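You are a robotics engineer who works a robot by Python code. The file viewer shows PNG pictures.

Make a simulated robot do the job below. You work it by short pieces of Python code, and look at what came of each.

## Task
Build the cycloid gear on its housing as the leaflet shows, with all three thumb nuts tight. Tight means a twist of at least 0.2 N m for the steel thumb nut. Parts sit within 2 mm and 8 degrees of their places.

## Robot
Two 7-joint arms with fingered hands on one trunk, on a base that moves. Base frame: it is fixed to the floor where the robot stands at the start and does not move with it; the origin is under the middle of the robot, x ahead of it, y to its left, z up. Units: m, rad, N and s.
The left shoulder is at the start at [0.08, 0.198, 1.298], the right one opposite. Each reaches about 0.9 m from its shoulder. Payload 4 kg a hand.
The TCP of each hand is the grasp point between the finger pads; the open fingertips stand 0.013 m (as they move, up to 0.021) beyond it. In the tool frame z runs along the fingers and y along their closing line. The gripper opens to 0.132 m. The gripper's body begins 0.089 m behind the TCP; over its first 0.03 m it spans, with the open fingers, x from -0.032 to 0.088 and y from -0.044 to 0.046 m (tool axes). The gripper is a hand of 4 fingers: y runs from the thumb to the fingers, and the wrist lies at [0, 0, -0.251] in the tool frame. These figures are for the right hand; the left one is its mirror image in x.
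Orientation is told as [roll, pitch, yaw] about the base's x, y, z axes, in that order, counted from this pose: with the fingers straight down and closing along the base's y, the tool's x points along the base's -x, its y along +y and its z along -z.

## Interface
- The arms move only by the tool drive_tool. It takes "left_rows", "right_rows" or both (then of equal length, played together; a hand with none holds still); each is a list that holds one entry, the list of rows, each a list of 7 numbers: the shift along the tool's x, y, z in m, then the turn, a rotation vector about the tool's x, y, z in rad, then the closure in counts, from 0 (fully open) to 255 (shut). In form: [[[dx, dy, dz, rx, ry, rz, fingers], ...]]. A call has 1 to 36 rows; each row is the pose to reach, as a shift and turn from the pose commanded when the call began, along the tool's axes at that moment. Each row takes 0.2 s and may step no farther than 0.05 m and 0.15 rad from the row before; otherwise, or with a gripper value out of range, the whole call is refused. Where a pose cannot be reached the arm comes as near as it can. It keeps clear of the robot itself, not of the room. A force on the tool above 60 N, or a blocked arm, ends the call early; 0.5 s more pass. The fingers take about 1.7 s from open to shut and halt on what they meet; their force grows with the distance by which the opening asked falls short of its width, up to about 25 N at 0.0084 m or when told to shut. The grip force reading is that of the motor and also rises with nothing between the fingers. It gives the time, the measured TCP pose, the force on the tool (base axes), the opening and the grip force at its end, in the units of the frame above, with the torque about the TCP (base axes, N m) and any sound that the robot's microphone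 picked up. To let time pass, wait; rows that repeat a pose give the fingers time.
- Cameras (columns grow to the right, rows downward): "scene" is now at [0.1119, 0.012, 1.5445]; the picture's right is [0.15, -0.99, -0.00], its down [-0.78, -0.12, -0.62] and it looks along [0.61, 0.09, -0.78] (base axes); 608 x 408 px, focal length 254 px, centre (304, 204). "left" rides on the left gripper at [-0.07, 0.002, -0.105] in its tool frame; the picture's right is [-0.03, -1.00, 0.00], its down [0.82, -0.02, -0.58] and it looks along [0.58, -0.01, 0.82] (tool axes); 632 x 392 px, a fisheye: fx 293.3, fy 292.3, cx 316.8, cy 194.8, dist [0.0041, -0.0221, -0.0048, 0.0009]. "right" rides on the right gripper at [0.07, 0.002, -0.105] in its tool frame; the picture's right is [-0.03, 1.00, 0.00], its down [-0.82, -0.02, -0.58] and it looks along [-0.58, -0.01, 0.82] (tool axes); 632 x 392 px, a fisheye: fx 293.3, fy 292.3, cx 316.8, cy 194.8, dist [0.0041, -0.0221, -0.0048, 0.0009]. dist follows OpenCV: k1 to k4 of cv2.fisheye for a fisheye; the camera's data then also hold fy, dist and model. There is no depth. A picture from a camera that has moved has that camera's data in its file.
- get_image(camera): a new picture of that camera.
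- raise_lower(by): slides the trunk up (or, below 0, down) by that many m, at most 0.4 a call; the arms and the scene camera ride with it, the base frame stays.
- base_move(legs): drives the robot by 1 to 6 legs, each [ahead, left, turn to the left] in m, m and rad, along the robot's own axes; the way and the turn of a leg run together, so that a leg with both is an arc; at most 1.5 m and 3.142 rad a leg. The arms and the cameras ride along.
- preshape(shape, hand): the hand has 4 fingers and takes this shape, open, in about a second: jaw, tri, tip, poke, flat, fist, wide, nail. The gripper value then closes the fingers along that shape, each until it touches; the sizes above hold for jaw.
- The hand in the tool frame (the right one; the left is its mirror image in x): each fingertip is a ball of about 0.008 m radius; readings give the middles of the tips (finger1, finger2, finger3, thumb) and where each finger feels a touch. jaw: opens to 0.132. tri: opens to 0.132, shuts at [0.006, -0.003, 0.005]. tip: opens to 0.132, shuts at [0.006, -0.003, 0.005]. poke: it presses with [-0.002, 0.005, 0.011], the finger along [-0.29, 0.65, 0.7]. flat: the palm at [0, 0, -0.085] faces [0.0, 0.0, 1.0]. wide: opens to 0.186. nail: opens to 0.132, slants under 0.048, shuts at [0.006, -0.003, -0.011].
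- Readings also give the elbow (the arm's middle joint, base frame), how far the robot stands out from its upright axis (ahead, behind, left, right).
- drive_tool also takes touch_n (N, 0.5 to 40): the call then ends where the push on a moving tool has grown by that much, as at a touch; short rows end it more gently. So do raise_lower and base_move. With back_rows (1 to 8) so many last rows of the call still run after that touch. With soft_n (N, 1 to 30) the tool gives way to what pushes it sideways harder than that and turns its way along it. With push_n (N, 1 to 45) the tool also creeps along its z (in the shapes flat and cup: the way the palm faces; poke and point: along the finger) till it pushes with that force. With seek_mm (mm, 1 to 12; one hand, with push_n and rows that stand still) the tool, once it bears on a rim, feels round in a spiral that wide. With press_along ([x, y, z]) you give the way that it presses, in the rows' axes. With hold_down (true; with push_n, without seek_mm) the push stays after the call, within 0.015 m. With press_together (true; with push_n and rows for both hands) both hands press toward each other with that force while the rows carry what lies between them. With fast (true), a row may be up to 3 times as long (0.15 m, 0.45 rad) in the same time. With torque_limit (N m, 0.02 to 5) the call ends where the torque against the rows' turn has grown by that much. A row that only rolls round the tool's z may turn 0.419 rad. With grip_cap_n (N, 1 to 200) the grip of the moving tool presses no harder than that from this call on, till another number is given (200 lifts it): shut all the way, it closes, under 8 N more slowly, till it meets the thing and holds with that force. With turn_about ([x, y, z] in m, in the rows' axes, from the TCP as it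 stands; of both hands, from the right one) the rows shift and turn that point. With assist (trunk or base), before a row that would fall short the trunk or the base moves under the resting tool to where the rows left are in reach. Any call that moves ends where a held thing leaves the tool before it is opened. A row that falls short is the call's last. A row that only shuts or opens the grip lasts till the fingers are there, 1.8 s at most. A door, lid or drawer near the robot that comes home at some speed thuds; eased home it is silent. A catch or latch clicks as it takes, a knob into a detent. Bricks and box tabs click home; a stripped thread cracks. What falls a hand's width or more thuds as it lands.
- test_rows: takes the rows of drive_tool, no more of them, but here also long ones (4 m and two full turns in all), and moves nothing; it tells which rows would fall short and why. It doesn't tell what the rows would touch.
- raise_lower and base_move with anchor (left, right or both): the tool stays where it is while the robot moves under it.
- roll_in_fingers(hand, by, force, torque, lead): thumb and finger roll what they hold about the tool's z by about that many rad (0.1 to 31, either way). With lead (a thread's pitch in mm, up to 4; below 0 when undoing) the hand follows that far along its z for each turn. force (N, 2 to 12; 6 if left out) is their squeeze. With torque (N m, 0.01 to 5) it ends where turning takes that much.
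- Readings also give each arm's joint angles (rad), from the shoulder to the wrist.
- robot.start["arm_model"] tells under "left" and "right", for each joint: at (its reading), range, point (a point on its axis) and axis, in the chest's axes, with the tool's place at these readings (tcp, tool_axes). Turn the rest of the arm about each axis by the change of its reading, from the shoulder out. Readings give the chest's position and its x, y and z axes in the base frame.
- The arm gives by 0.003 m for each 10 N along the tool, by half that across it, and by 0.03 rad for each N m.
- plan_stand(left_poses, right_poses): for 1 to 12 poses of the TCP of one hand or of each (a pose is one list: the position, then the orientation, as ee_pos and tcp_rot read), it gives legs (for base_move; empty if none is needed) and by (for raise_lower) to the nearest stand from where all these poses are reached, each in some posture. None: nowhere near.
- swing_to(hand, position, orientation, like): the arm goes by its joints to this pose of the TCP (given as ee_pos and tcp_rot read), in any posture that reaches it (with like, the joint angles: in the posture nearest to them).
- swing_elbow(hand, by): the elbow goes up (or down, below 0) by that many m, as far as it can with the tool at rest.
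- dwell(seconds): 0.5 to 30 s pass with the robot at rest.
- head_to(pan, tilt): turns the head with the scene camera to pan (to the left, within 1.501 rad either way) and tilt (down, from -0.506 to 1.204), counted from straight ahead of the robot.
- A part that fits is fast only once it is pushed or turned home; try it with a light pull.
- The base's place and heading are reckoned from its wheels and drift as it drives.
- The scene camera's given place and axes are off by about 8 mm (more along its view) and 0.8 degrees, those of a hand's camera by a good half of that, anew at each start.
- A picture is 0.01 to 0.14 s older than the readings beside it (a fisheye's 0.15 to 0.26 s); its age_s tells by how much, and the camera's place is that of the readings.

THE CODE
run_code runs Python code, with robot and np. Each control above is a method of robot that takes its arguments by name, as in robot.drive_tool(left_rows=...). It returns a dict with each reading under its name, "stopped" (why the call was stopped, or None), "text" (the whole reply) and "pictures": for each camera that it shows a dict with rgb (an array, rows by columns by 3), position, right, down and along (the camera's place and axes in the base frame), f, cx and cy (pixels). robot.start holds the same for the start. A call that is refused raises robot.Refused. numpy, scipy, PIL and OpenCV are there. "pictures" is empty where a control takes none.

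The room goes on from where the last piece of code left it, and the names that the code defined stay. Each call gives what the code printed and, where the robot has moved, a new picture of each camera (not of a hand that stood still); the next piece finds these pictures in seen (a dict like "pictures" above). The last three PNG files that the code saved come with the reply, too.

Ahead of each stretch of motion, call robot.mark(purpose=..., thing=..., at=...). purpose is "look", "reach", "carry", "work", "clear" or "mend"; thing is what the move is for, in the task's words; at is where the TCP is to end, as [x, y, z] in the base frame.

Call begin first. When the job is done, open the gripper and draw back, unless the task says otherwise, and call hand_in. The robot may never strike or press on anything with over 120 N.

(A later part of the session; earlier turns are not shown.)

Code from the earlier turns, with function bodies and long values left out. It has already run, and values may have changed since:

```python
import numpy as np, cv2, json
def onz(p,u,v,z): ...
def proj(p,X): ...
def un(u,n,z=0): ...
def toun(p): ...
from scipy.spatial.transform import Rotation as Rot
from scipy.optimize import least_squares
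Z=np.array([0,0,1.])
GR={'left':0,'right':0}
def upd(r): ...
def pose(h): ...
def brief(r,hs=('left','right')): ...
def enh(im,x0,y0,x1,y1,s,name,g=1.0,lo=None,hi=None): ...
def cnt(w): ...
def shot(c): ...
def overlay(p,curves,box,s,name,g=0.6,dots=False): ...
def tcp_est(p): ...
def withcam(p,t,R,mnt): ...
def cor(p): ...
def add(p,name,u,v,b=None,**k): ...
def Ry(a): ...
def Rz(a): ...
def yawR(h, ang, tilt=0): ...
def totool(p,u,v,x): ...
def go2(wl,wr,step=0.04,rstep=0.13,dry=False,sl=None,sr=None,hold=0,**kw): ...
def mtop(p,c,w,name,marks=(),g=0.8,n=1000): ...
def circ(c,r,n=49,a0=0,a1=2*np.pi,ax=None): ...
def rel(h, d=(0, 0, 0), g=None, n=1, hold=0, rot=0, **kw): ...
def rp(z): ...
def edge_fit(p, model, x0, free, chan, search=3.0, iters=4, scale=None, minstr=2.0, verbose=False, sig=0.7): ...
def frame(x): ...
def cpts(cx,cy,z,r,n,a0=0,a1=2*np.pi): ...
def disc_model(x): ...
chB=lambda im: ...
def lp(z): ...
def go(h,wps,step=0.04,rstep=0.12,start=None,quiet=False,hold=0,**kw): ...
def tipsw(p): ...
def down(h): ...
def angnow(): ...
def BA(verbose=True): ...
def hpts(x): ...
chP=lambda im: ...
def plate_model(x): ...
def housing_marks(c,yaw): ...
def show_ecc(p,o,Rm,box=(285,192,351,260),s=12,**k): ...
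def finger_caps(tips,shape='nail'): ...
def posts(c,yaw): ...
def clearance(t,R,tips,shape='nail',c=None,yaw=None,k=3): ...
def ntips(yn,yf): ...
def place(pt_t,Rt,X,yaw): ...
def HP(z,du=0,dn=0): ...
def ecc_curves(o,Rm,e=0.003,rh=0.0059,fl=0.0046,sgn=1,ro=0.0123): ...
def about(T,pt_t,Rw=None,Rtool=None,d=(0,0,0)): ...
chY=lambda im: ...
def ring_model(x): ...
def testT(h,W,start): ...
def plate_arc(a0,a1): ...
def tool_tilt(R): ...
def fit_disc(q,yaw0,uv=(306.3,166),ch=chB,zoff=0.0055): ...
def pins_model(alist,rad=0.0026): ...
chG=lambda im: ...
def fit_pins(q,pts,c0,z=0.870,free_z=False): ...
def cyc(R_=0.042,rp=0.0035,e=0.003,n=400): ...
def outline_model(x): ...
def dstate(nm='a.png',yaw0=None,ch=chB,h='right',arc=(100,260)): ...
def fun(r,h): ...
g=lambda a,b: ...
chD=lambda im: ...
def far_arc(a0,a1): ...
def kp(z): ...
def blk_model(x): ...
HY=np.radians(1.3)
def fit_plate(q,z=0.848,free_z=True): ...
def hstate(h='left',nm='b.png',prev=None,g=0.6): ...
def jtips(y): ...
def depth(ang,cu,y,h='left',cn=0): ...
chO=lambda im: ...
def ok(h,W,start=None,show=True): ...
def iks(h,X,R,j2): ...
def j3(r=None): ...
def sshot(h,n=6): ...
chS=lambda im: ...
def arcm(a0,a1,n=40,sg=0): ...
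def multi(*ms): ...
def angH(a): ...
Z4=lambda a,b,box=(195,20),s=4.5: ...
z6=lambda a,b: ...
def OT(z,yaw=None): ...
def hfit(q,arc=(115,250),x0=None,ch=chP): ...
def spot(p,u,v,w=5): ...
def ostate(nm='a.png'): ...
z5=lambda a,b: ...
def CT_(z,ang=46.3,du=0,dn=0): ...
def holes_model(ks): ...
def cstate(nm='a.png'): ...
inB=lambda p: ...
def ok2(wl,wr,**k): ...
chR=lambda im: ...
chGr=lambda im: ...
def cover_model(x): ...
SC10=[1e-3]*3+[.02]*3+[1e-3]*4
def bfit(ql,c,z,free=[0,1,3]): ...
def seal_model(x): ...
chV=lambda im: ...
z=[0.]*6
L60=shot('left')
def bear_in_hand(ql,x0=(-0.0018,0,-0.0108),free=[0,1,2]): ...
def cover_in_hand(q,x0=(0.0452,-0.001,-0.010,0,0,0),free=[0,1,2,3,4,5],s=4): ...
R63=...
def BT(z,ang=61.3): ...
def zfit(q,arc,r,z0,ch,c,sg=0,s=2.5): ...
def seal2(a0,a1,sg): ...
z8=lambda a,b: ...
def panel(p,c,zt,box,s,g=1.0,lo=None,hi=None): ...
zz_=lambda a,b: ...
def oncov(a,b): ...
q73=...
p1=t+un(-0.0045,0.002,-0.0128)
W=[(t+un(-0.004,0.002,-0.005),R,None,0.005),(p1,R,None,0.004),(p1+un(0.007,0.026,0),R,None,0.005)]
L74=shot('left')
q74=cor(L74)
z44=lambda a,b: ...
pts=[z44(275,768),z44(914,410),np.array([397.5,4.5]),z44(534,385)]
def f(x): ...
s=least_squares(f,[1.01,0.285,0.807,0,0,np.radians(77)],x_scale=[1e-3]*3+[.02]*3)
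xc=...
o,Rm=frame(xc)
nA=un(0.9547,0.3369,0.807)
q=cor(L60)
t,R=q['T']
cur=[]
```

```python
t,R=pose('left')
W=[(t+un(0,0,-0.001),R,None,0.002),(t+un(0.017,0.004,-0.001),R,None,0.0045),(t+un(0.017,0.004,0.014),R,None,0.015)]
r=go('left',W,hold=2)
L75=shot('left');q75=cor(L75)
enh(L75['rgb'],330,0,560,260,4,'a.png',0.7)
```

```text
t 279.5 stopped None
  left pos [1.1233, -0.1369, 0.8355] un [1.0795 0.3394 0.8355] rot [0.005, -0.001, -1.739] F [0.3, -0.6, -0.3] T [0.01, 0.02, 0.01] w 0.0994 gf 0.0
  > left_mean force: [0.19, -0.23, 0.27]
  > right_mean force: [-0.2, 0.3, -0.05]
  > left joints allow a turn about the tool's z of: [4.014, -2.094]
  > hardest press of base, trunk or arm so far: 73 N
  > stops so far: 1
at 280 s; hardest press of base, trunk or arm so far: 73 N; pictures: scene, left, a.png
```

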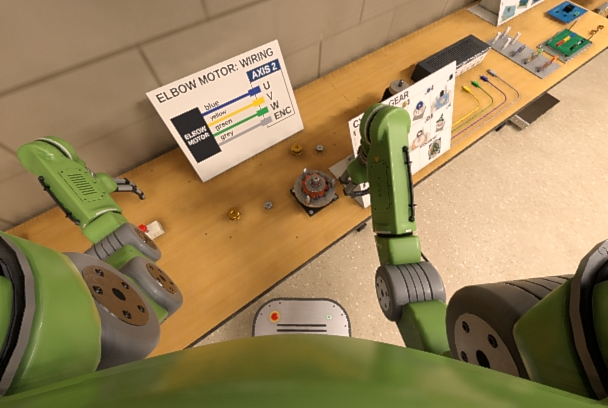

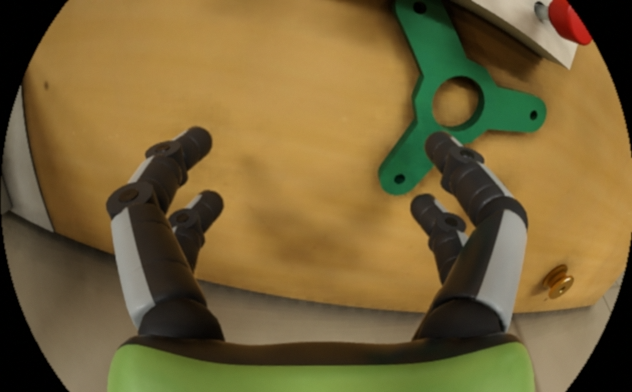

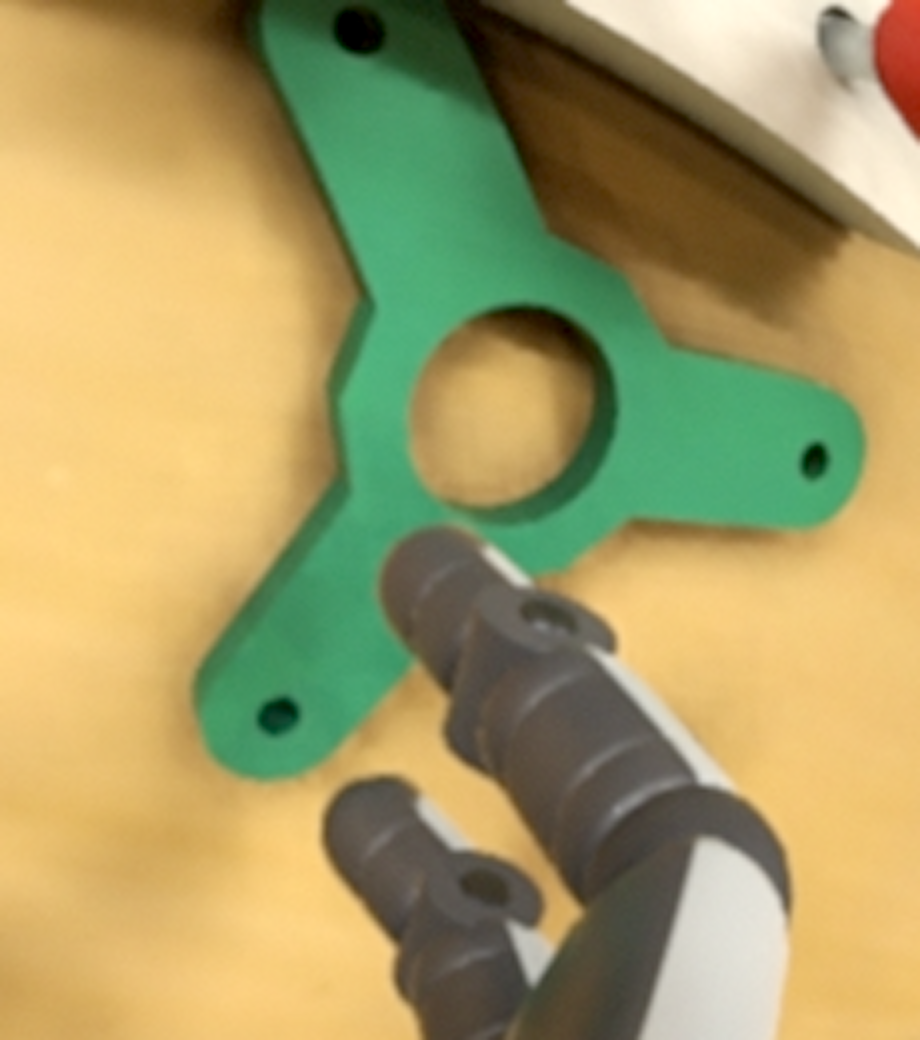

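```python
def covfit(q,pts,x0,free=[0,1,2,5]):
    def f(y):
        x=np.array(x0,float);x[free]=y;o,Rm=frame(x);P=[o+Rm@np.array([0.056*np.cos(a),0.056*np.sin(a),0]) for a in (0,2*np.pi/3,-2*np.pi/3)]+[o]
        return (proj(q,np.array(P))-np.array(pts)).ravel()
    x=np.array(x0,float)
    if pts is not None: x[free]=least_squares(f,x[free],x_scale=np.array([1e-3]*3+[.02]*3)[free]).x
    xc,E=edge_fit(q,lambda x:tuple(a[:88] for a in cover_model(x)),[*x,0.056,0.0033,0.0162,0.012],free,chV,search=2 if pts is not None else 6,scale=SC10,verbose=True);print(xc[:3],np.degrees(xc[3:6]));return xc
z4=lambda a,b:np.array(Z4(a,b,(330,0),4))
xc=covfit(q75,[z4(279,716),z4(814,460),z4(359,31),z4(513,414)],[1.02,0.287,0.807,0,0,1.35]);o,Rm=frame(xc)
print('nutA in cover',Rm.T@(nA-o))
```

```text
n 82 / 88 med 0.138
[1.0162 0.2869 0.8059] [ 0.      0.     76.4564]
nutA in cover [0.0342 0.0715 0.0011]
at 280 s; hardest press of base, trunk or arm so far: 73 N; pictures: none, as the robot has not moved
```

```python
CV=xc[:2].copy();CVY=xc[5];RC=yawR('left',np.degrees(CVY));ex_=np.array([np.cos(CVY),np.sin(CVY)]);tcv=CV+0.023*ex_
W=[(un(*(tcv+[0.004,0.002]),0.834),RC,cnt(0.050),0.014),(un(*tcv,0.812),RC,cnt(0.049),0.011)]
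if ok('left',W+[(un(*tcv,0.795),RC,None)],q75['T']):
    robot.mark(purpose='reach',thing='green cover',at=[float(v) for v in un(*tcv,0.797)])
    r=go('left',W,start=q75['T'],hold=2)
    L76=shot('left');q76=cor(L76);print(L76['tips'])
    xc=covfit(q76,None,[*CV,0.8065,0,0,CVY],[0,1,5]);o,Rm=frame(xc);print([(Rm.T@(a-o)*1000).round(1) for a in tipsw(q76)])
    overlay(q76,[proj(q76,cover_model(xc)[0])],(150,20,500,290),3.3,'a.png',dots=True)
```

```text
9 every row is in reach
t 281.8 stopped None
  left pos [1.0585, -0.1394, 0.8108] un [1.0215 0.3103 0.8108] rot [0.003, 0.004, -2.227] F [0.4, -0.7, -0.1] T [0.02, 0.01, -0.02] w 0.0492 gf 0.0
  > left_mean force: [0.53, 0.26, -0.09]
  > right_mean force: [0.19, 0.0, -0.2]
  > left joints allow a turn about the tool's z of: [3.316, -2.618]
  > hardest press of base, trunk or arm so far: 73 N
  > stops so far: 1
[[-0.0182  0.0323 -0.0103]
 [ 0.0178  0.0328 -0.0098]
 [ 0.0178 -0.0324 -0.0102]
 [-0.018  -0.033  -0.0101]]
n 88 / 88 med 0.475
[1.0155 0.2878 0.8065] [ 0.      0.     76.5843]
[array([  4.9, -32.7,  14.4]), array([ 40.9, -33.1,  14. ]), array([40.7, 32.1, 14.2]), array([ 4.9, 32.6, 14. ])]
at 282 s; hardest press of base, trunk or arm so far: 73 N; pictures: scene, left, a.png
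```

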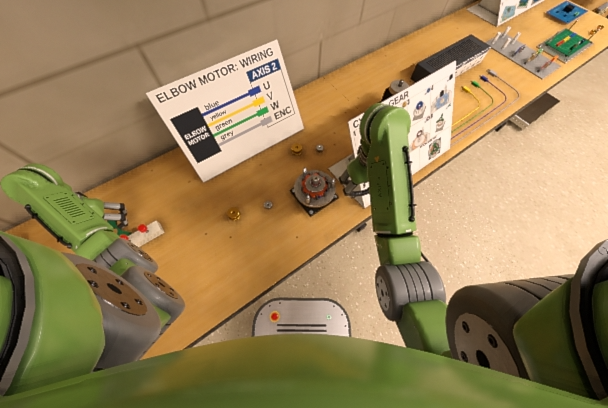

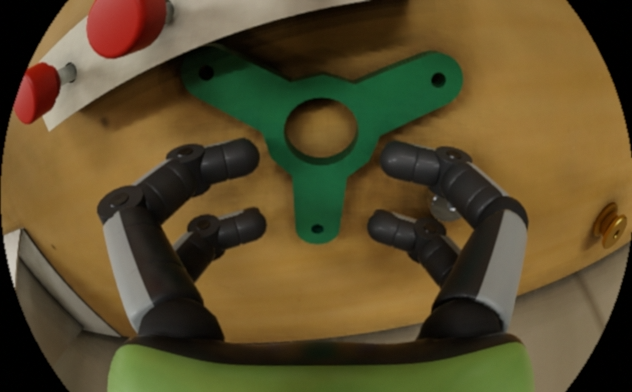

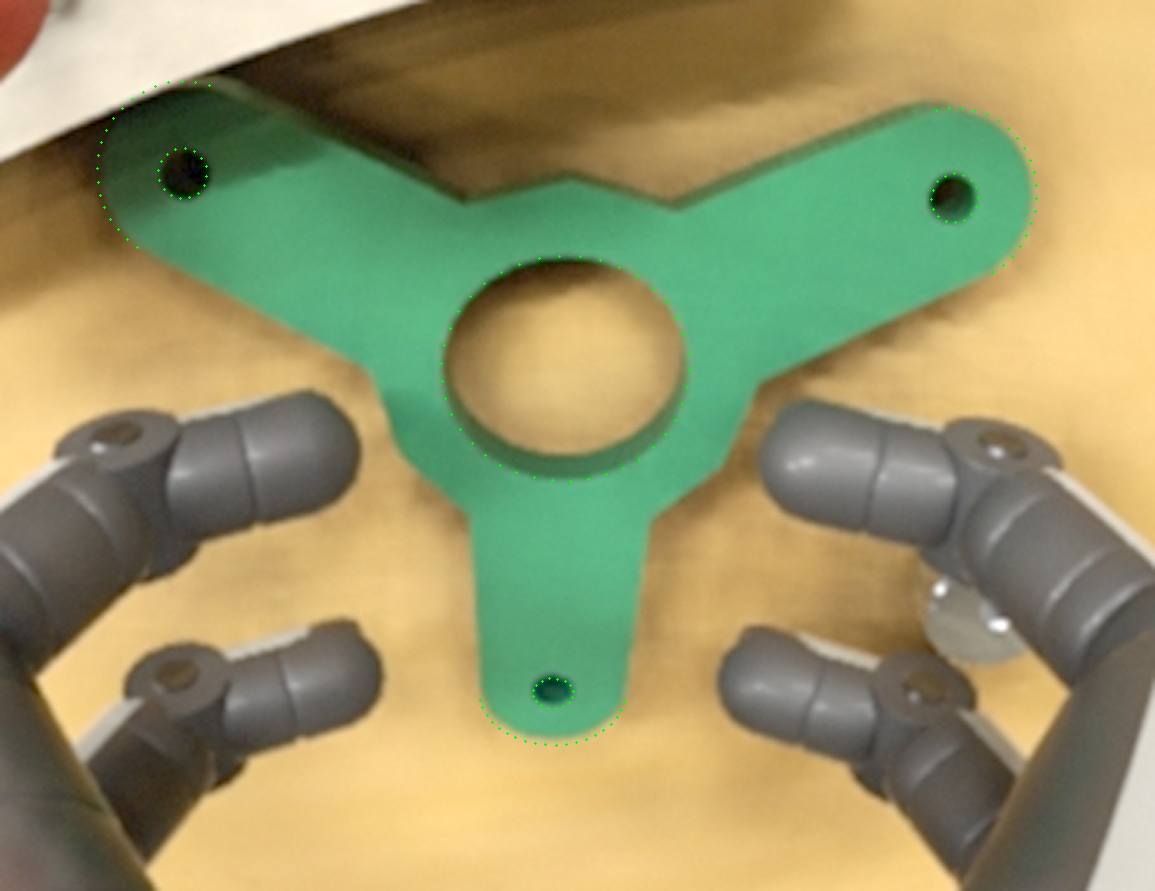

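```python
r=rel('left',(0,0,-0.010),n=3)
r=upd(robot.drive_tool(left_rows=[[z+[GR['left']]]*4],push_n=4));brief(r,('left',))
L77=shot('left');q77=cor(L77);xc=covfit(q77,None,xc[:6],[0,1,2,5]);o,Rm=frame(xc);print([(Rm.T@(a-o)*1000).round(1) for a in tipsw(q77)])
```

```text
t 282.8 stopped None
  left pos [1.0578, -0.1391, 0.8006] un [1.0208 0.3103 0.8006] rot [0.003, 0.002, -2.227] F [-0.2, 1.2, 0.8] T [0.01, -0.01, -0.01] w 0.0492 gf 0.0
  > left joints allow a turn about the tool's z of: [3.316, -2.618]
  > hardest press of base, trunk or arm so far: 73 N
  > stops so far: 1
t 283.8 stopped None
  left pos [1.0581, -0.1407, 0.7982] un [1.0217 0.309  0.7982] rot [0.001, 0.004, -2.227] F [0.1, 0.4, 4.2] T [-0.01, 0.04, 0.02] w 0.0491 gf 0.1
  > left_mean force: [0.01, 0.76, 1.43]
  > left_touch: [[-0.0207, 0.028, -0.0025], [0.0161, 0.0286, -0.0009], [0.0169, -0.029, -0.0017], [-0.0206, -0.0279, -0.0044]]
  > right_mean force: [0.16, 0.12, -0.03]
  > left joints allow a turn about the tool's z of: [3.316, -2.618]
  > hardest press of base, trunk or arm so far: 73 N
  > stops so far: 1
n 88 / 88 med 0.141
[1.016  0.287  0.8055] [ 0.      0.     76.9882]
[array([  4. , -32.4,   2.2]), array([ 39.9, -32.2,   1.7]), array([40.2, 32.2,  2.3]), array([ 5.1, 32.5,  1.6])]
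at 284 s; hardest press of base, trunk or arm so far: 73 N; pictures: scene, left
```

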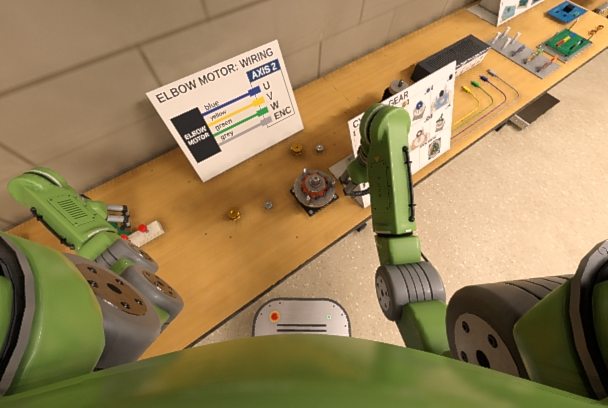

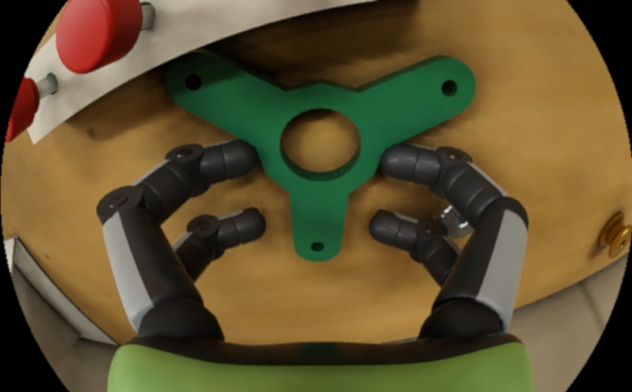

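```python
r=upd(robot.drive_tool(left_rows=[[z+[255.]]*8],push_n=4,grip_cap_n=7));GR['left']=255.;brief(r,('left',));print(r['left_fingertips'])
L78=shot('left');q78=cor(L78);xc=covfit(q78,None,xc[:6],[0,1,2,3,4,5]);o,Rm=frame(xc);print([(Rm.T@(a-o)*1000).round(1) for a in tipsw(q78)])
enh(L78['rgb'],200,90,440,290,4.8,'a.png',0.7)
```

```text
t 285.6 stopped None
  left pos [1.0573, -0.1401, 0.7966] un [1.0207 0.3092 0.7966] rot [-0.002, -0.001, -2.23] F [-0.7, 1.2, 3.3] T [-0.01, 0.09, 0.03] w 0.0399 gf 7.0
  > left_mean force: [-0.13, 0.06, 3.53]
  > left_touch: [[-0.0198, 0.0248, -0.0101], [0.0178, 0.0128, -0.0109], [0.0178, -0.0129, -0.0105], [-0.0194, -0.027, -0.0081]]
  > right_mean force: [-0.02, -0.07, -0.06]
  > left joints allow a turn about the tool's z of: [3.316, -2.618]
  > hardest press of base, trunk or arm so far: 73 N
  > stops so far: 1
[[-0.0177, 0.0301, -0.0106], [0.0184, 0.0182, -0.0119], [0.018, -0.0191, -0.0117], [-0.0183, -0.0306, -0.0107]]
n 88 / 88 med 0.112
[1.0152 0.2873 0.8058] [-0.3309  0.1646 77.1784]
[array([  4.7, -30.2,   1.1]), array([ 40.9, -18.7,   2.6]), array([40.9, 18.7,  2.5]), array([ 4.7, 30.5,  1.4])]
at 286 s; hardest press of base, trunk or arm so far: 73 N; pictures: scene, left, a.png
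```

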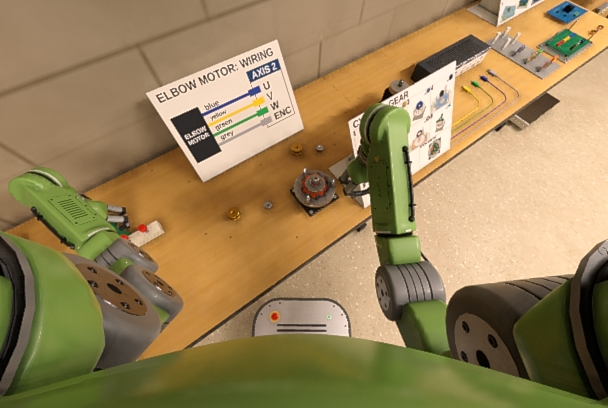

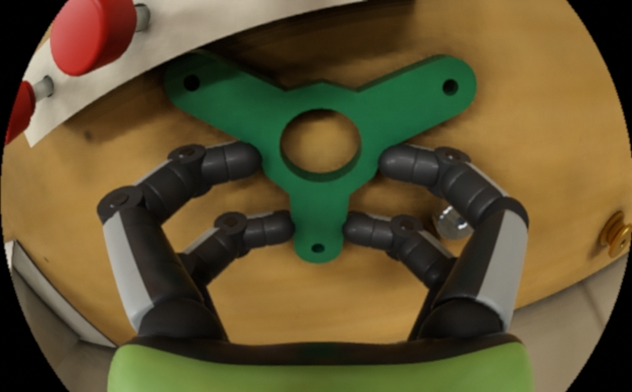

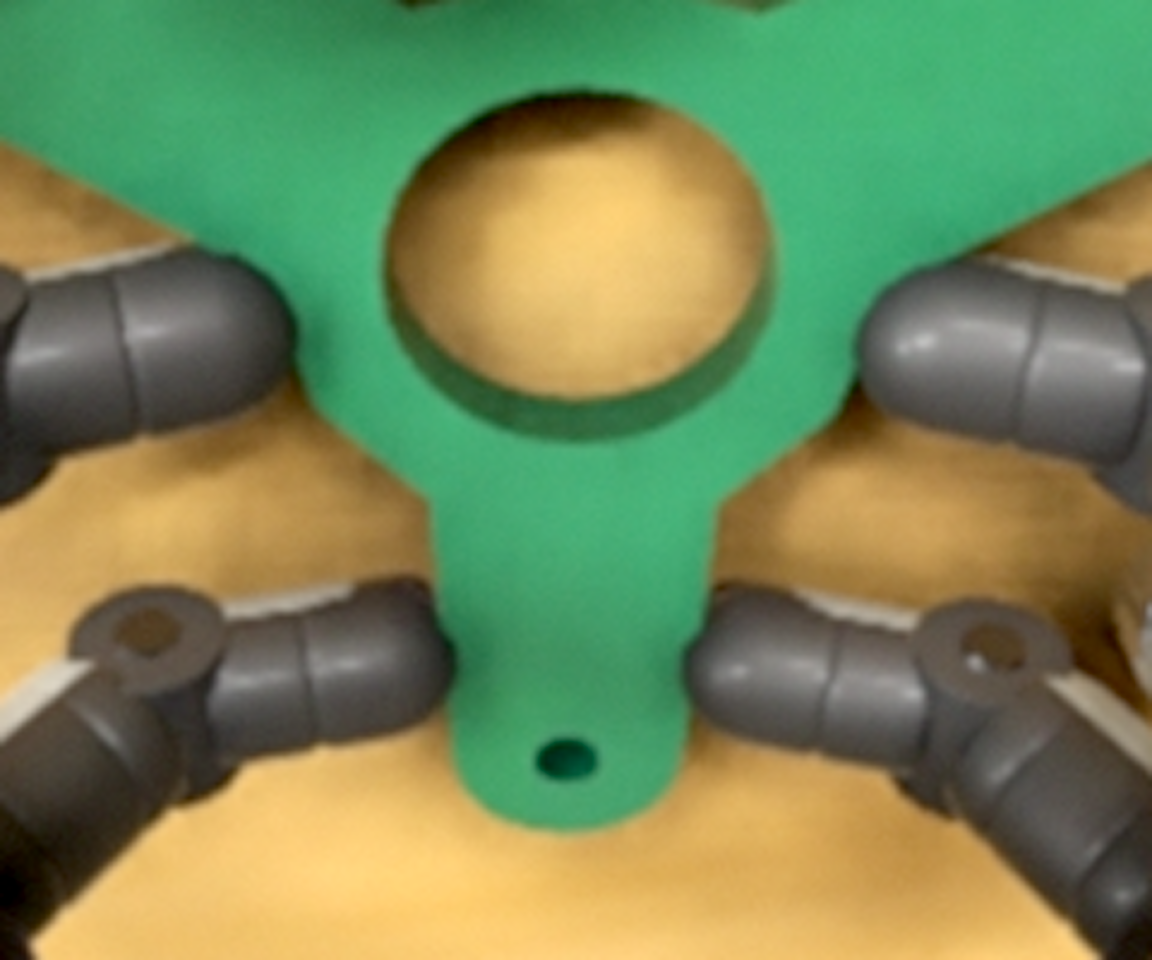

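```python
def cov_hand(q,x0,free=[0,1,2,3,4,5],s=3):
    t,R=q['T']
    def m(x):
        A=[cpts(0.056*np.cos(a),0.056*np.sin(a),0,0.0033,20) for a in (0,2*np.pi/3,-2*np.pi/3)]+[cpts(0,0,0,0.0162,48)]
        P=np.vstack([a[0] for a in A]);Q=np.vstack([a[1] for a in A]);Rm=R@Rot.from_rotvec([x[3],x[4],0]).as_matrix()@Rz(x[5]);o=t+R@np.array(x[:3]);return o+P@Rm.T,o+Q@Rm.T,np.zeros(len(P))
    x,E=edge_fit(q,m,x0,free,chV,search=s,scale=[1e-3]*3+[.02]*3,verbose=True);print('cover in hand',(x[:3]*1000).round(2),np.degrees(x[3:]).round(2));return x,m
xk,m=cov_hand(q78,[-0.0228,0,-0.009,0,0,0])
t,R=pose('left')
robot.mark(purpose='carry',thing='green cover',at=[float(v) for v in HP(0.873,0,0.023)])
r=go('left',[(t+un(0,0.001,0.008),R,None,0.004),(t+un(0,0.004,0.022),R,None,0.008)],hold=3)
L79=shot('left');q79=cor(L79);xk,m=cov_hand(q79,xk);print(r['left_fingertips'])
```

```text
n 108 / 108 med 0.123
cover in hand [-22.68  -0.04  -9.42] [-0.09 -0.22 -0.55]
t 287.3 stopped None
  left pos [1.059, -0.1361, 0.8187] un [1.0206 0.3135 0.8187] rot [-0.001, 0.002, -2.231] F [-0.4, -0.1, -0.3] T [-0.01, 0.01, 0.04] w 0.0397 gf 7.0
  > left_mean force: [0.34, -0.2, -0.52]
  > left_touch: [[-0.0196, 0.024, -0.0109], [0.0178, 0.0124, -0.0108], [0.0182, -0.0129, -0.011], [-0.0192, -0.0253, -0.0099]]
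  > right_mean force: [-0.07, -0.23, 0.04]
  > left joints allow a turn about the tool's z of: [3.316, -2.793]
  > hardest press of base, trunk or arm so far: 73 N
  > stops so far: 1
n 108 / 108 med 0.125
cover in hand [-22.82  -0.19  -8.75] [-0.36  1.32 -0.5 ]
[[-0.0177, 0.0301, -0.0106], [0.0178, 0.018, -0.0102], [0.018, -0.0191, -0.0117], [-0.0185, -0.0309, -0.0095]]
at 287 s; hardest press of base, trunk or arm so far: 73 N; pictures: scene, left
```

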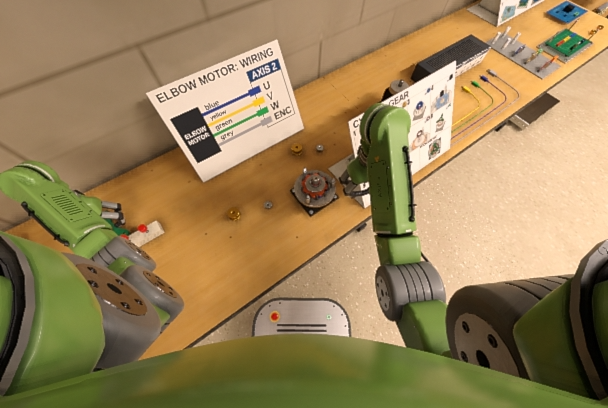

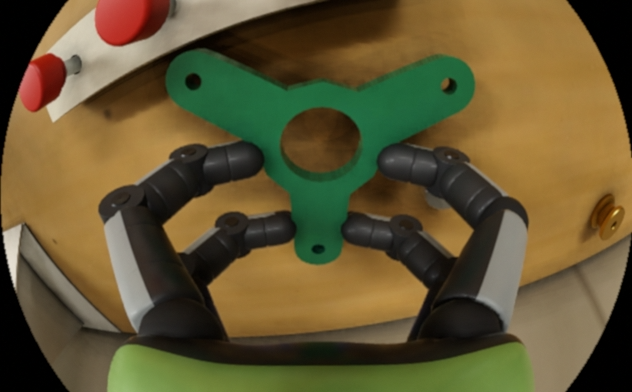

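```python
r=upd(robot.dwell(seconds=1.0));brief(r,('left',))
L80=shot('left');q80=cor(L80);xk,m=cov_hand(q80,xk);print(r['left_fingertips'])
```

```text
t 288.3 stopped None
  left pos [1.059, -0.1361, 0.8187] un [1.0206 0.3135 0.8187] rot [-0.001, 0.002, -2.231] F [-0.3, -0.1, -0.3] T [0.06, -0.02, 0.01] w 0.0397 gf 7.0
  > left_mean force: [0.35, 0.08, -1.01]
  > left_touch: [[-0.0202, 0.0239, -0.0118], [0.0182, 0.0115, -0.0101], [0.0181, -0.0129, -0.0108], [-0.0202, -0.0269, -0.0098]]
  > right_mean force: [-0.1, -0.2, 0.28]
  > hardest press of base, trunk or arm so far: 73 N
  > stops so far: 1
n 108 / 108 med 0.125
cover in hand [-22.81  -0.19  -8.73] [-0.33  1.33 -0.51]
[[-0.0177, 0.0301, -0.0106], [0.0178, 0.018, -0.0102], [0.018, -0.0191, -0.0117], [-0.0185, -0.0309, -0.0095]]
at 288 s; hardest press of base, trunk or arm so far: 73 N; pictures: scene
```

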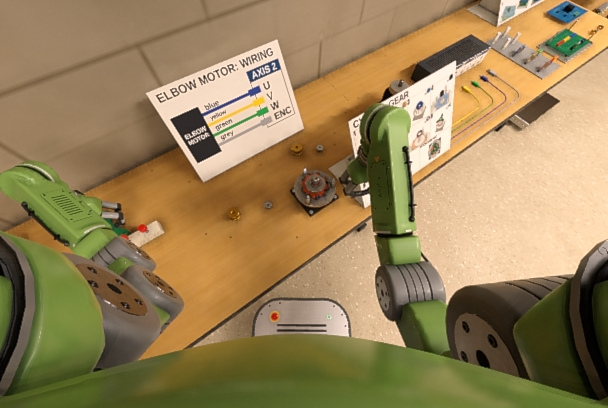

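```python
def CVT(z,xk_=None,du=0,dn=0,dyaw=0):
    k=xk if xk_ is None else xk_
    Rt_=Rot.from_rotvec([k[3],k[4],0]).as_matrix()@Rz(k[5])@np.diag([1,-1,-1.])
    return place(np.array(k[:3]),Rt_,HP(z,du,dn),HY+np.pi/2+dyaw)
HC=np.array([1.6125,0.0515])
t,R=pose('left')
wl=[(t+un(0,0.002,0.05),R,None,0.02),(un(1.06,0.305,0.885),R,None,0.03),(un(1.18,0.26,0.89),yawR('left',80),None),(un(1.33,0.205,0.90),yawR('left',83),None),(un(1.50,0.135,0.914),yawR('left',88),None),(un(1.575,0.095,0.914),CVT(0.92)[1],None,0.03),(*CVT(0.921),None,0.02)]
wr=[(un(1.74,-0.115,0.93),yawR('right',58),None)]
ok2(wl,wr);ok2(wl+[(*CVT(0.88),None)],wr+[wr[0]]*3)
```

```text
25 every row is in reach
27 every row is in reach
at 288 s; hardest press of base, trunk or arm so far: 73 N; pictures: scene
```

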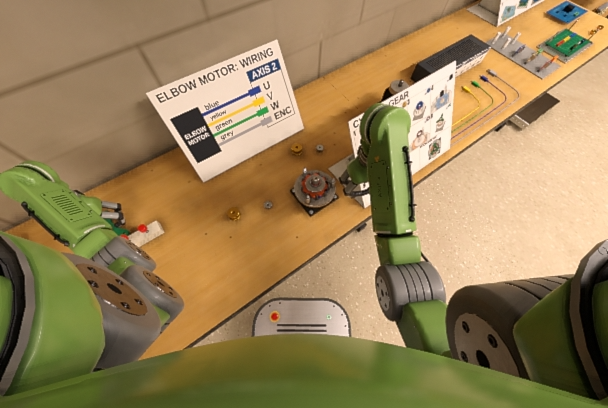

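```python
r=go2(wl,wr,hold=2);j3()
def vstate(nm='a.png',box=(150,10,490,290),s=3.3):
    global xk
    p=shot('left');q=cor(p);t,R=q['T'];xk,m=cov_hand(q,xk)
    cur=[proj(q,c) for c in housing_marks(HC,HY)]+[proj(q,circ(HP(0.9035),0.0092)),proj(q,circ(HP(0.883),0.013))]
    overlay(q,cur,box,s,nm,dots=True);return p,q
L81,q81=vstate()
```

```text
t 294.7 stopped None
  left pos [1.4998, -0.6006, 0.9103] un [1.614  0.0726 0.9103] rot [-0.005, -0.023, -1.99] F [-0.9, -0.4, -0.6] T [0.0, 0.03, 0.0] w 0.0394 gf 6.8
  right pos [1.5365, -0.8245, 0.9295] un [ 1.7399 -0.1161  0.9295] rot [0.004, 0.001, 0.588] F [0.1, 0.9, -0.5] T [0.01, 0.0, -0.02] w 0.0001 gf 9.8
  > left_mean force: [0.01, -0.25, -0.69]
  > left_touch: [[-0.0234, 0.0254, -0.0026], [0.015, 0.0121, -0.0051], [0.0167, -0.0133, -0.0062], [-0.0209, -0.0248, -0.0075]]
  > right_mean force: [-0.09, 0.16, 0.14]
  > left joints allow a turn about the tool's z of: [4.887, -1.571]
  > right joints allow a turn about the tool's z of: [2.793, -3.491]
  > hardest press of base, trunk or arm so far: 73 N
  > stops so far: 1
  left [-0.461, 0.408, 0.293, 1.314, 1.972, 2.744, 1.464] j3 at [ 0.139  0.168 -0.154]
  right [0.112, -0.485, 1.269, 1.241, 1.963, 2.735, 0.232] j3 at [ 0.002 -0.189 -0.148]
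n 66 / 108 med 0.243
cover in hand [-23.24   0.57  -6.28] [ 8.72  6.28 -0.5 ]
at 295 s; hardest press of base, trunk or arm so far: 73 N; pictures: scene, right, left, a.png
```

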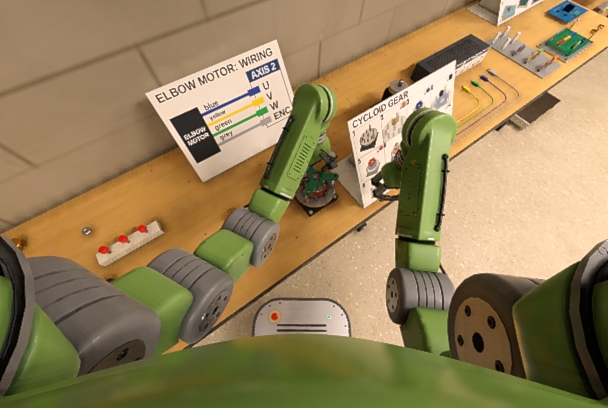

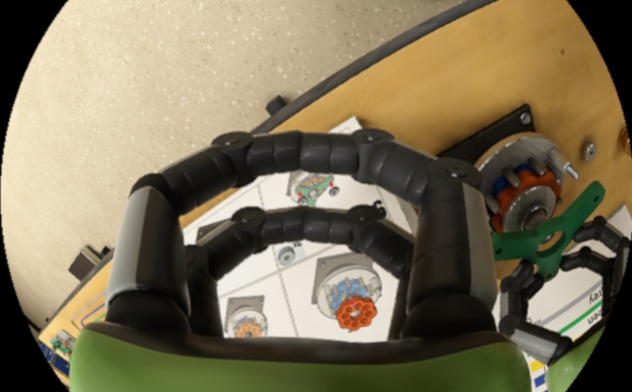

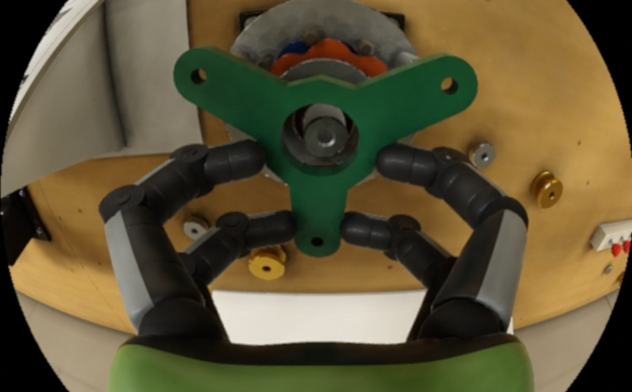

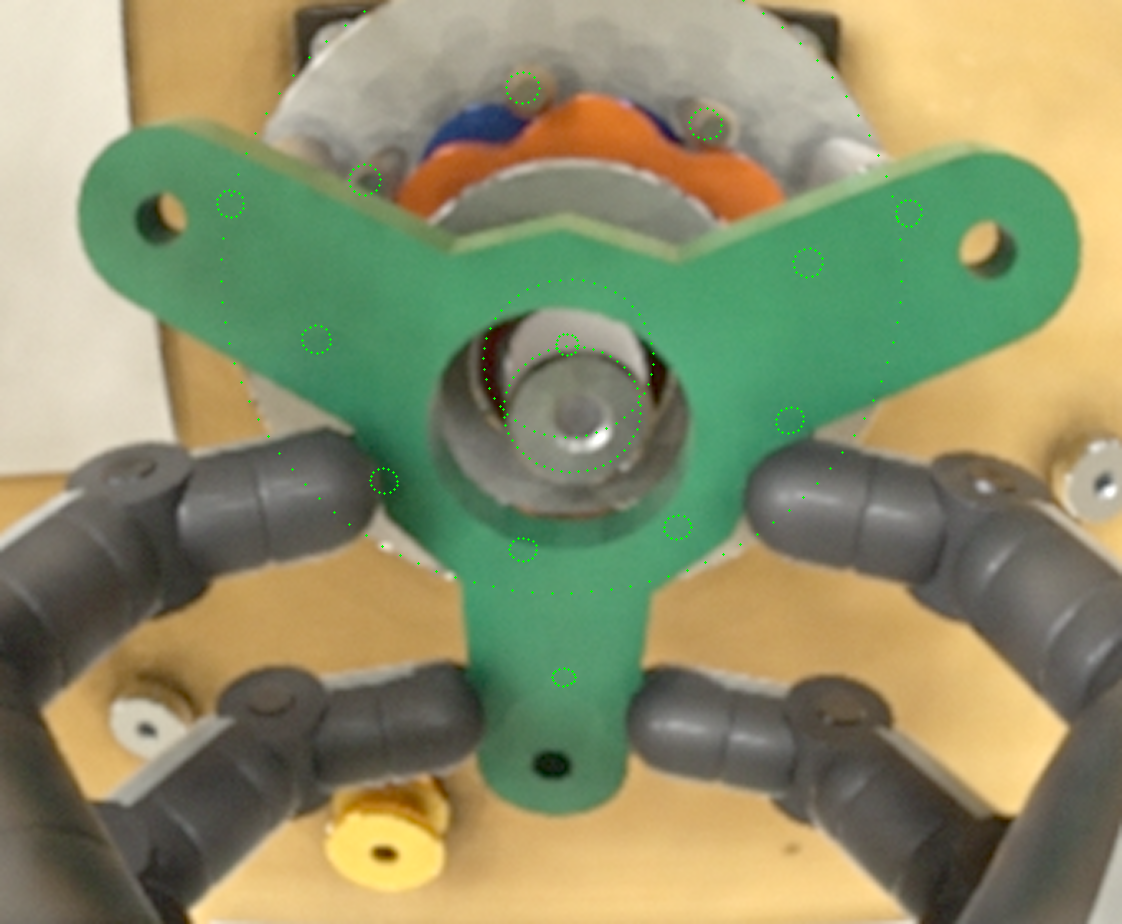

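```python
L82=sshot('left',5);q82=cor(L82);t,R=q82['T']
z33=lambda a,b:np.array(Z4(a,b,(150,10),3.3))
pts=np.array([z33(551,765),z33(162,218),z33(987,249),z33(560,428)])
def f(x):
    Rm=R@Rot.from_rotvec([x[3],x[4],0]).as_matrix()@Rz(x[5]);o=t+R@np.array(x[:3]);P=[o+Rm@np.array([0.056*np.cos(a),0.056*np.sin(a),0]) for a in (0,2*np.pi/3,-2*np.pi/3)]+[o]
    return (proj(q82,np.array(P))-pts).ravel()
s=least_squares(f,xk,x_scale=[1e-3]*3+[.02]*3);print(s.x,s.fun.round(2))
xk,m=cov_hand(q82,s.x,s=2);print(L82['tips'])
x=hfit(q82,arc=(222,320),x0=[HC[0],HC[1],0.848,0.0656]);print(x)
print('shaft top',toun(onz(q82,*z33(583,418),0.9035)))
xd,E=edge_fit(q82,arcm(228,312,30),[HC[0],HC[1],0.8745,0.0305],[0,1],lambda im:im.mean(2)-im[...,0]*0.7,search=3,scale=[1e-3]*4,verbose=True);print('carrier',xd)
xp=fit_pins(q82,{280:z33(528,90),240:z33(712,126),320:z33(368,182)},x[:2],z=0.872)
Rm=R@Rot.from_rotvec([xk[3],xk[4],0]).as_matrix()@Rz(xk[5]);o=t+R@xk[:3]
print('cover',toun(o),[toun(o+Rm@np.array([0.056*np.cos(a),0.056*np.sin(a),0])) for a in (0,2*np.pi/3,-2*np.pi/3)])
print([(Rm.T@(a-o)*1000).round(1) for a in tipsw(q82)])
overlay(q82,[proj(q82,m(xk)[0])],(150,10,490,290),3.3,'a.png',dots=True)
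```

```text
[-0.0235  0.0004 -0.0049  0.0846  0.0028 -0.0082] [ 0.21 -0.29  0.05 -0.65 -0.22 -0.38 -0.04  1.24]
n 107 / 108 med 0.134
cover in hand [-23.31   0.51  -5.73] [ 5.38 -0.56 -0.64]
[[-0.0177  0.0301 -0.0106]
 [ 0.0188  0.0175 -0.0111]
 [ 0.0179 -0.0178 -0.0117]
 [-0.018  -0.0304 -0.0109]]
n 50 / 90 med 0.302
[1.6115 0.052  0.848  0.0656]
shaft top [1.6111 0.0525 0.9035]
n 30 / 30 med 0.124
carrier [1.6115 0.0515 0.8745 0.0305]
pins [1.6117 0.0516 0.0231 0.0418] 1.3212029249576078 [-0.07 -0.19 -0.01  0.11  0.07  0.08]
cover [1.6146 0.0497 0.9163] [array([1.6135, 0.1057, 0.9145]), array([1.6634, 0.0225, 0.9124]), array([1.5669, 0.021 , 0.9219])]
[array([ 5.2, 29.1, -7.7]), array([41.9, 16.9, -7.4]), array([ 41.4, -18.3,  -4.6]), array([  5.6, -31.2,  -2.3])]
at 295 s; hardest press of base, trunk or arm so far: 73 N; pictures: a.png
```

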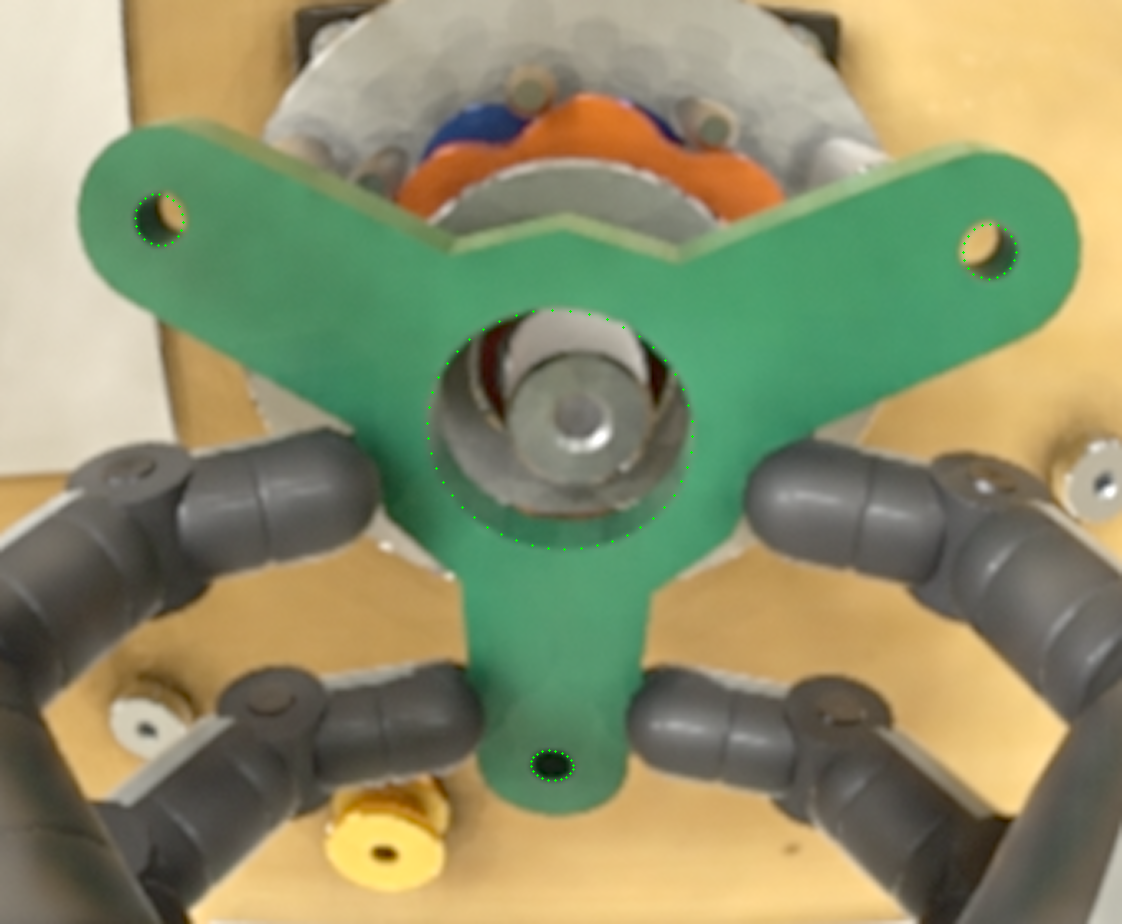

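```python
HC=np.array([1.6115,0.0517])
W=[(*CVT(0.906),None,0.004),(*CVT(0.8992),None,0.004)]
if ok('left',W+[(*CVT(0.881),None)],q82['T']):
    r=go('left',W,start=q82['T'],rstep=0.035,hold=2)
    def vstate(nm='a.png',box=(150,10,490,290),s=3.3,srch=4):
        global xk
        p=shot('left');q=cor(p);t,R=q['T'];xk,m=cov_hand(q,xk,s=srch)
        x=hfit(q,arc=(228,314),x0=[HC[0],HC[1],0.848,0.0656])
        Rm=R@Rot.from_rotvec([xk[3],xk[4],0]).as_matrix()@Rz(xk[5]);o=t+R@xk[:3]
        H_=[toun(o+Rm@np.array([0.056*np.cos(a),0.056*np.sin(a),0.006])) for a in (0,2*np.pi/3,-2*np.pi/3)]
        S_=[np.array([x[0]+0.056*np.cos(HY+np.radians(a)),x[1]+0.056*np.sin(HY+np.radians(a)),0.8905]) for a in (90,330,210)]
        print('housing',x[:2],'cover top',toun(o),'hole bottoms - stud tips',[((a-b)*1000).round(1) for a,b in zip(H_,S_)])
        cur=[proj(q,c) for c in housing_marks(x[:2],HY)]+[proj(q,circ(un(x[0],x[1],0.9035),0.0092)),proj(q,m(xk)[0])]
        overlay(q,cur,box,s,nm,dots=True);return p,q,x
    L83,q83,x=vstate()
```

```text
6 every row is in reach
t 296.4 stopped None
  left pos [1.4974, -0.5963, 0.8939] un [1.61   0.0755 0.8939] rot [0.092, 0.011, -1.983] F [-0.1, 0.7, -0.5] T [0.04, 0.01, 0.02] w 0.0394 gf 7.1
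  > left_mean force: [0.13, 0.1, -0.76]
  > left_touch: [[-0.0236, 0.026, -0.0027], [0.0138, 0.0117, -0.0044], [0.0167, -0.0139, -0.0072], [-0.0212, -0.0244, -0.0072]]
  > right_mean force: [-0.03, -0.14, -0.09]
  > left joints allow a turn about the tool's z of: [4.887, -1.396]
  > hardest press of base, trunk or arm so far: 73 N
  > stops so far: 1
n 108 / 108 med 0.132
cover in hand [-23.31   0.52  -5.65] [ 5.38 -0.61 -0.63]
n 26 / 90 med 0.374
housing [1.6136 0.0518] cover top [1.6113 0.0522 0.8993] hole bottoms - stud tips [array([-2.4,  0.3,  2.7]), array([-2.3,  0.4,  2.6]), array([-2.3,  0.3,  3. ])]
at 296 s; hardest press of base, trunk or arm so far: 73 N; pictures: scene, left, a.png
```

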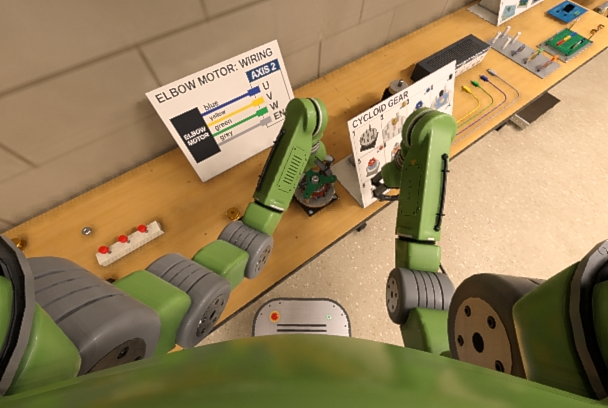

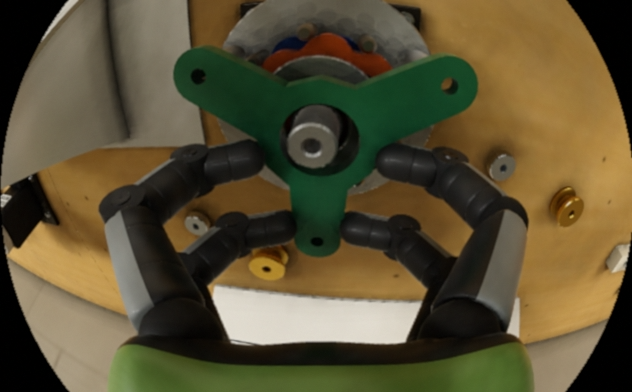

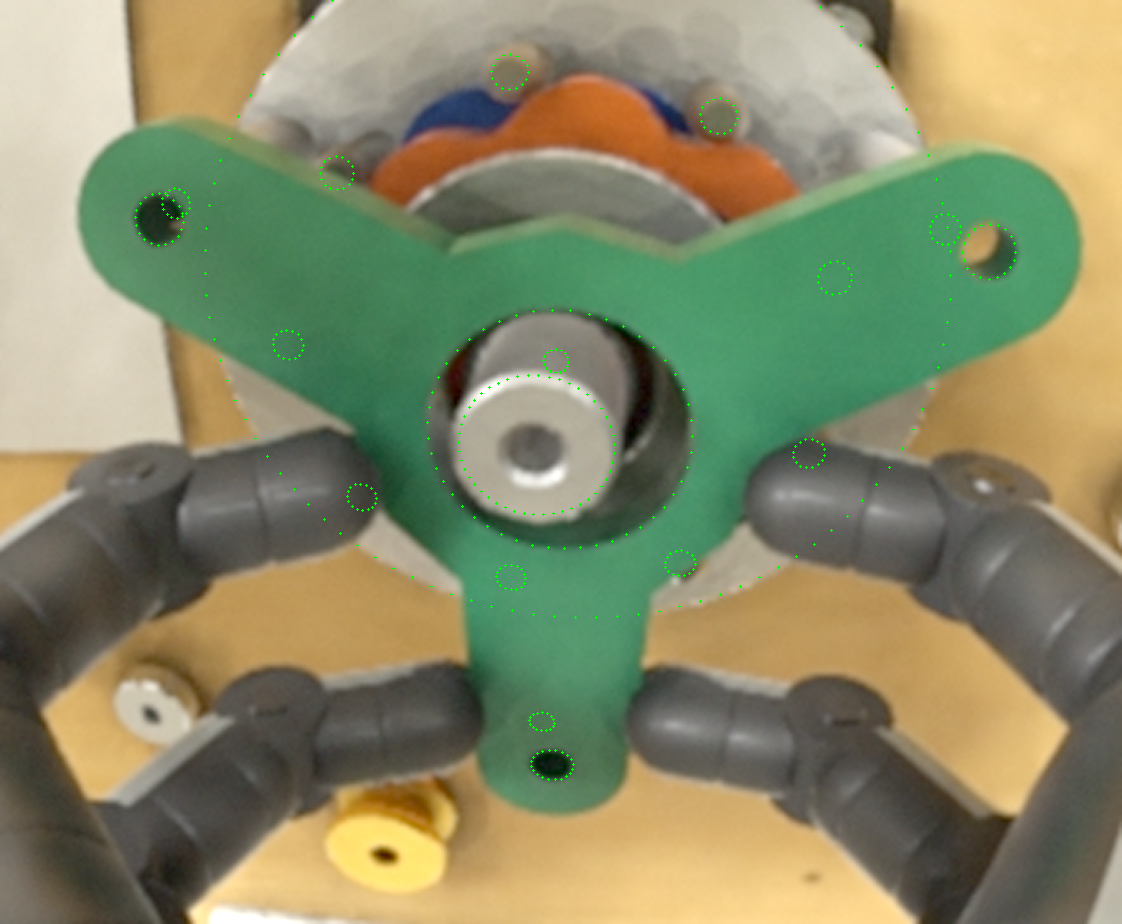

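```python
HC=np.array([1.6136,0.0518])
r=rel('left',(0.0021,-0.0003,-0.0012),n=2,hold=2)
def vstate(nm='a.png',box=(150,10,490,290),s=3.3,srch=4):
    global xk
    p=shot('left');q=cor(p);t,R=q['T'];xk,m=cov_hand(q,xk,s=srch)
    x,E=edge_fit(q,multi(arcm(222,243,20),arcm(298,320,20),arcm(138,165,15),arcm(45,65,15)),[HC[0],HC[1],0.848,0.0656],[0,1],chP,search=5,scale=[1e-3]*4,verbose=True)
    xd,E=edge_fit(q,arcm(232,308,30),[x[0],x[1],0.8745,0.0305],[0,1],lambda im:im.mean(2)-im[...,0]*0.7,search=3,scale=[1e-3]*4)
    Rm=R@Rot.from_rotvec([xk[3],xk[4],0]).as_matrix()@Rz(xk[5]);o=t+R@xk[:3]
    H_=[toun(o+Rm@np.array([0.056*np.cos(a),0.056*np.sin(a),0.006])) for a in (0,2*np.pi/3,-2*np.pi/3)]
    S_=[np.array([x[0]+0.056*np.cos(HY+np.radians(a)),x[1]+0.056*np.sin(HY+np.radians(a)),0.8905]) for a in (90,330,210)]
    print('housing',x[:2],'carrier',xd[:2],'cover top',toun(o),'hole bottoms - stud tips',[((a-b)*1000).round(1) for a,b in zip(H_,S_)])
    cur=[proj(q,c) for c in housing_marks(x[:2],HY)]+[proj(q,circ(un(x[0],x[1],0.9035),0.0092)),proj(q,m(xk)[0])]
    overlay(q,cur,box,s,nm,dots=True);return p,q,x
L84,q84,x=vstate()
```

```text
t 297.5 stopped None
  left pos [1.4996, -0.5979, 0.8938] un [1.6127 0.075  0.8938] rot [0.092, 0.011, -1.983] F [-0.5, 0.0, -1.0] T [0.05, 0.01, 0.02] w 0.0392 gf 7.1
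  > left_mean force: [0.37, -0.32, -0.87]
  > left_touch: [[-0.0225, 0.0263, -0.0034], [0.0142, 0.0136, -0.0033], [0.0168, -0.013, -0.0069], [-0.0206, -0.025, -0.0071]]
  > right_mean force: [-0.11, 0.03, 0.3]
  > left joints allow a turn about the tool's z of: [4.887, -1.396]
  > hardest press of base, trunk or arm so far: 73 N
  > stops so far: 1
n 108 / 108 med 0.123
cover in hand [-23.34   0.52  -5.71] [ 5.42 -0.74 -0.58]
n 51 / 70 med 0.262
housing [1.6134 0.0521] carrier [1.6134 0.0517] cover top [1.6136 0.0514 0.8993] hole bottoms - stud tips [array([ 0.2, -0.7,  2.6]), array([ 0.3, -0.6,  2.6]), array([ 0.3, -0.7,  3. ])]
at 298 s; hardest press of base, trunk or arm so far: 73 N; pictures: scene, a.png
```

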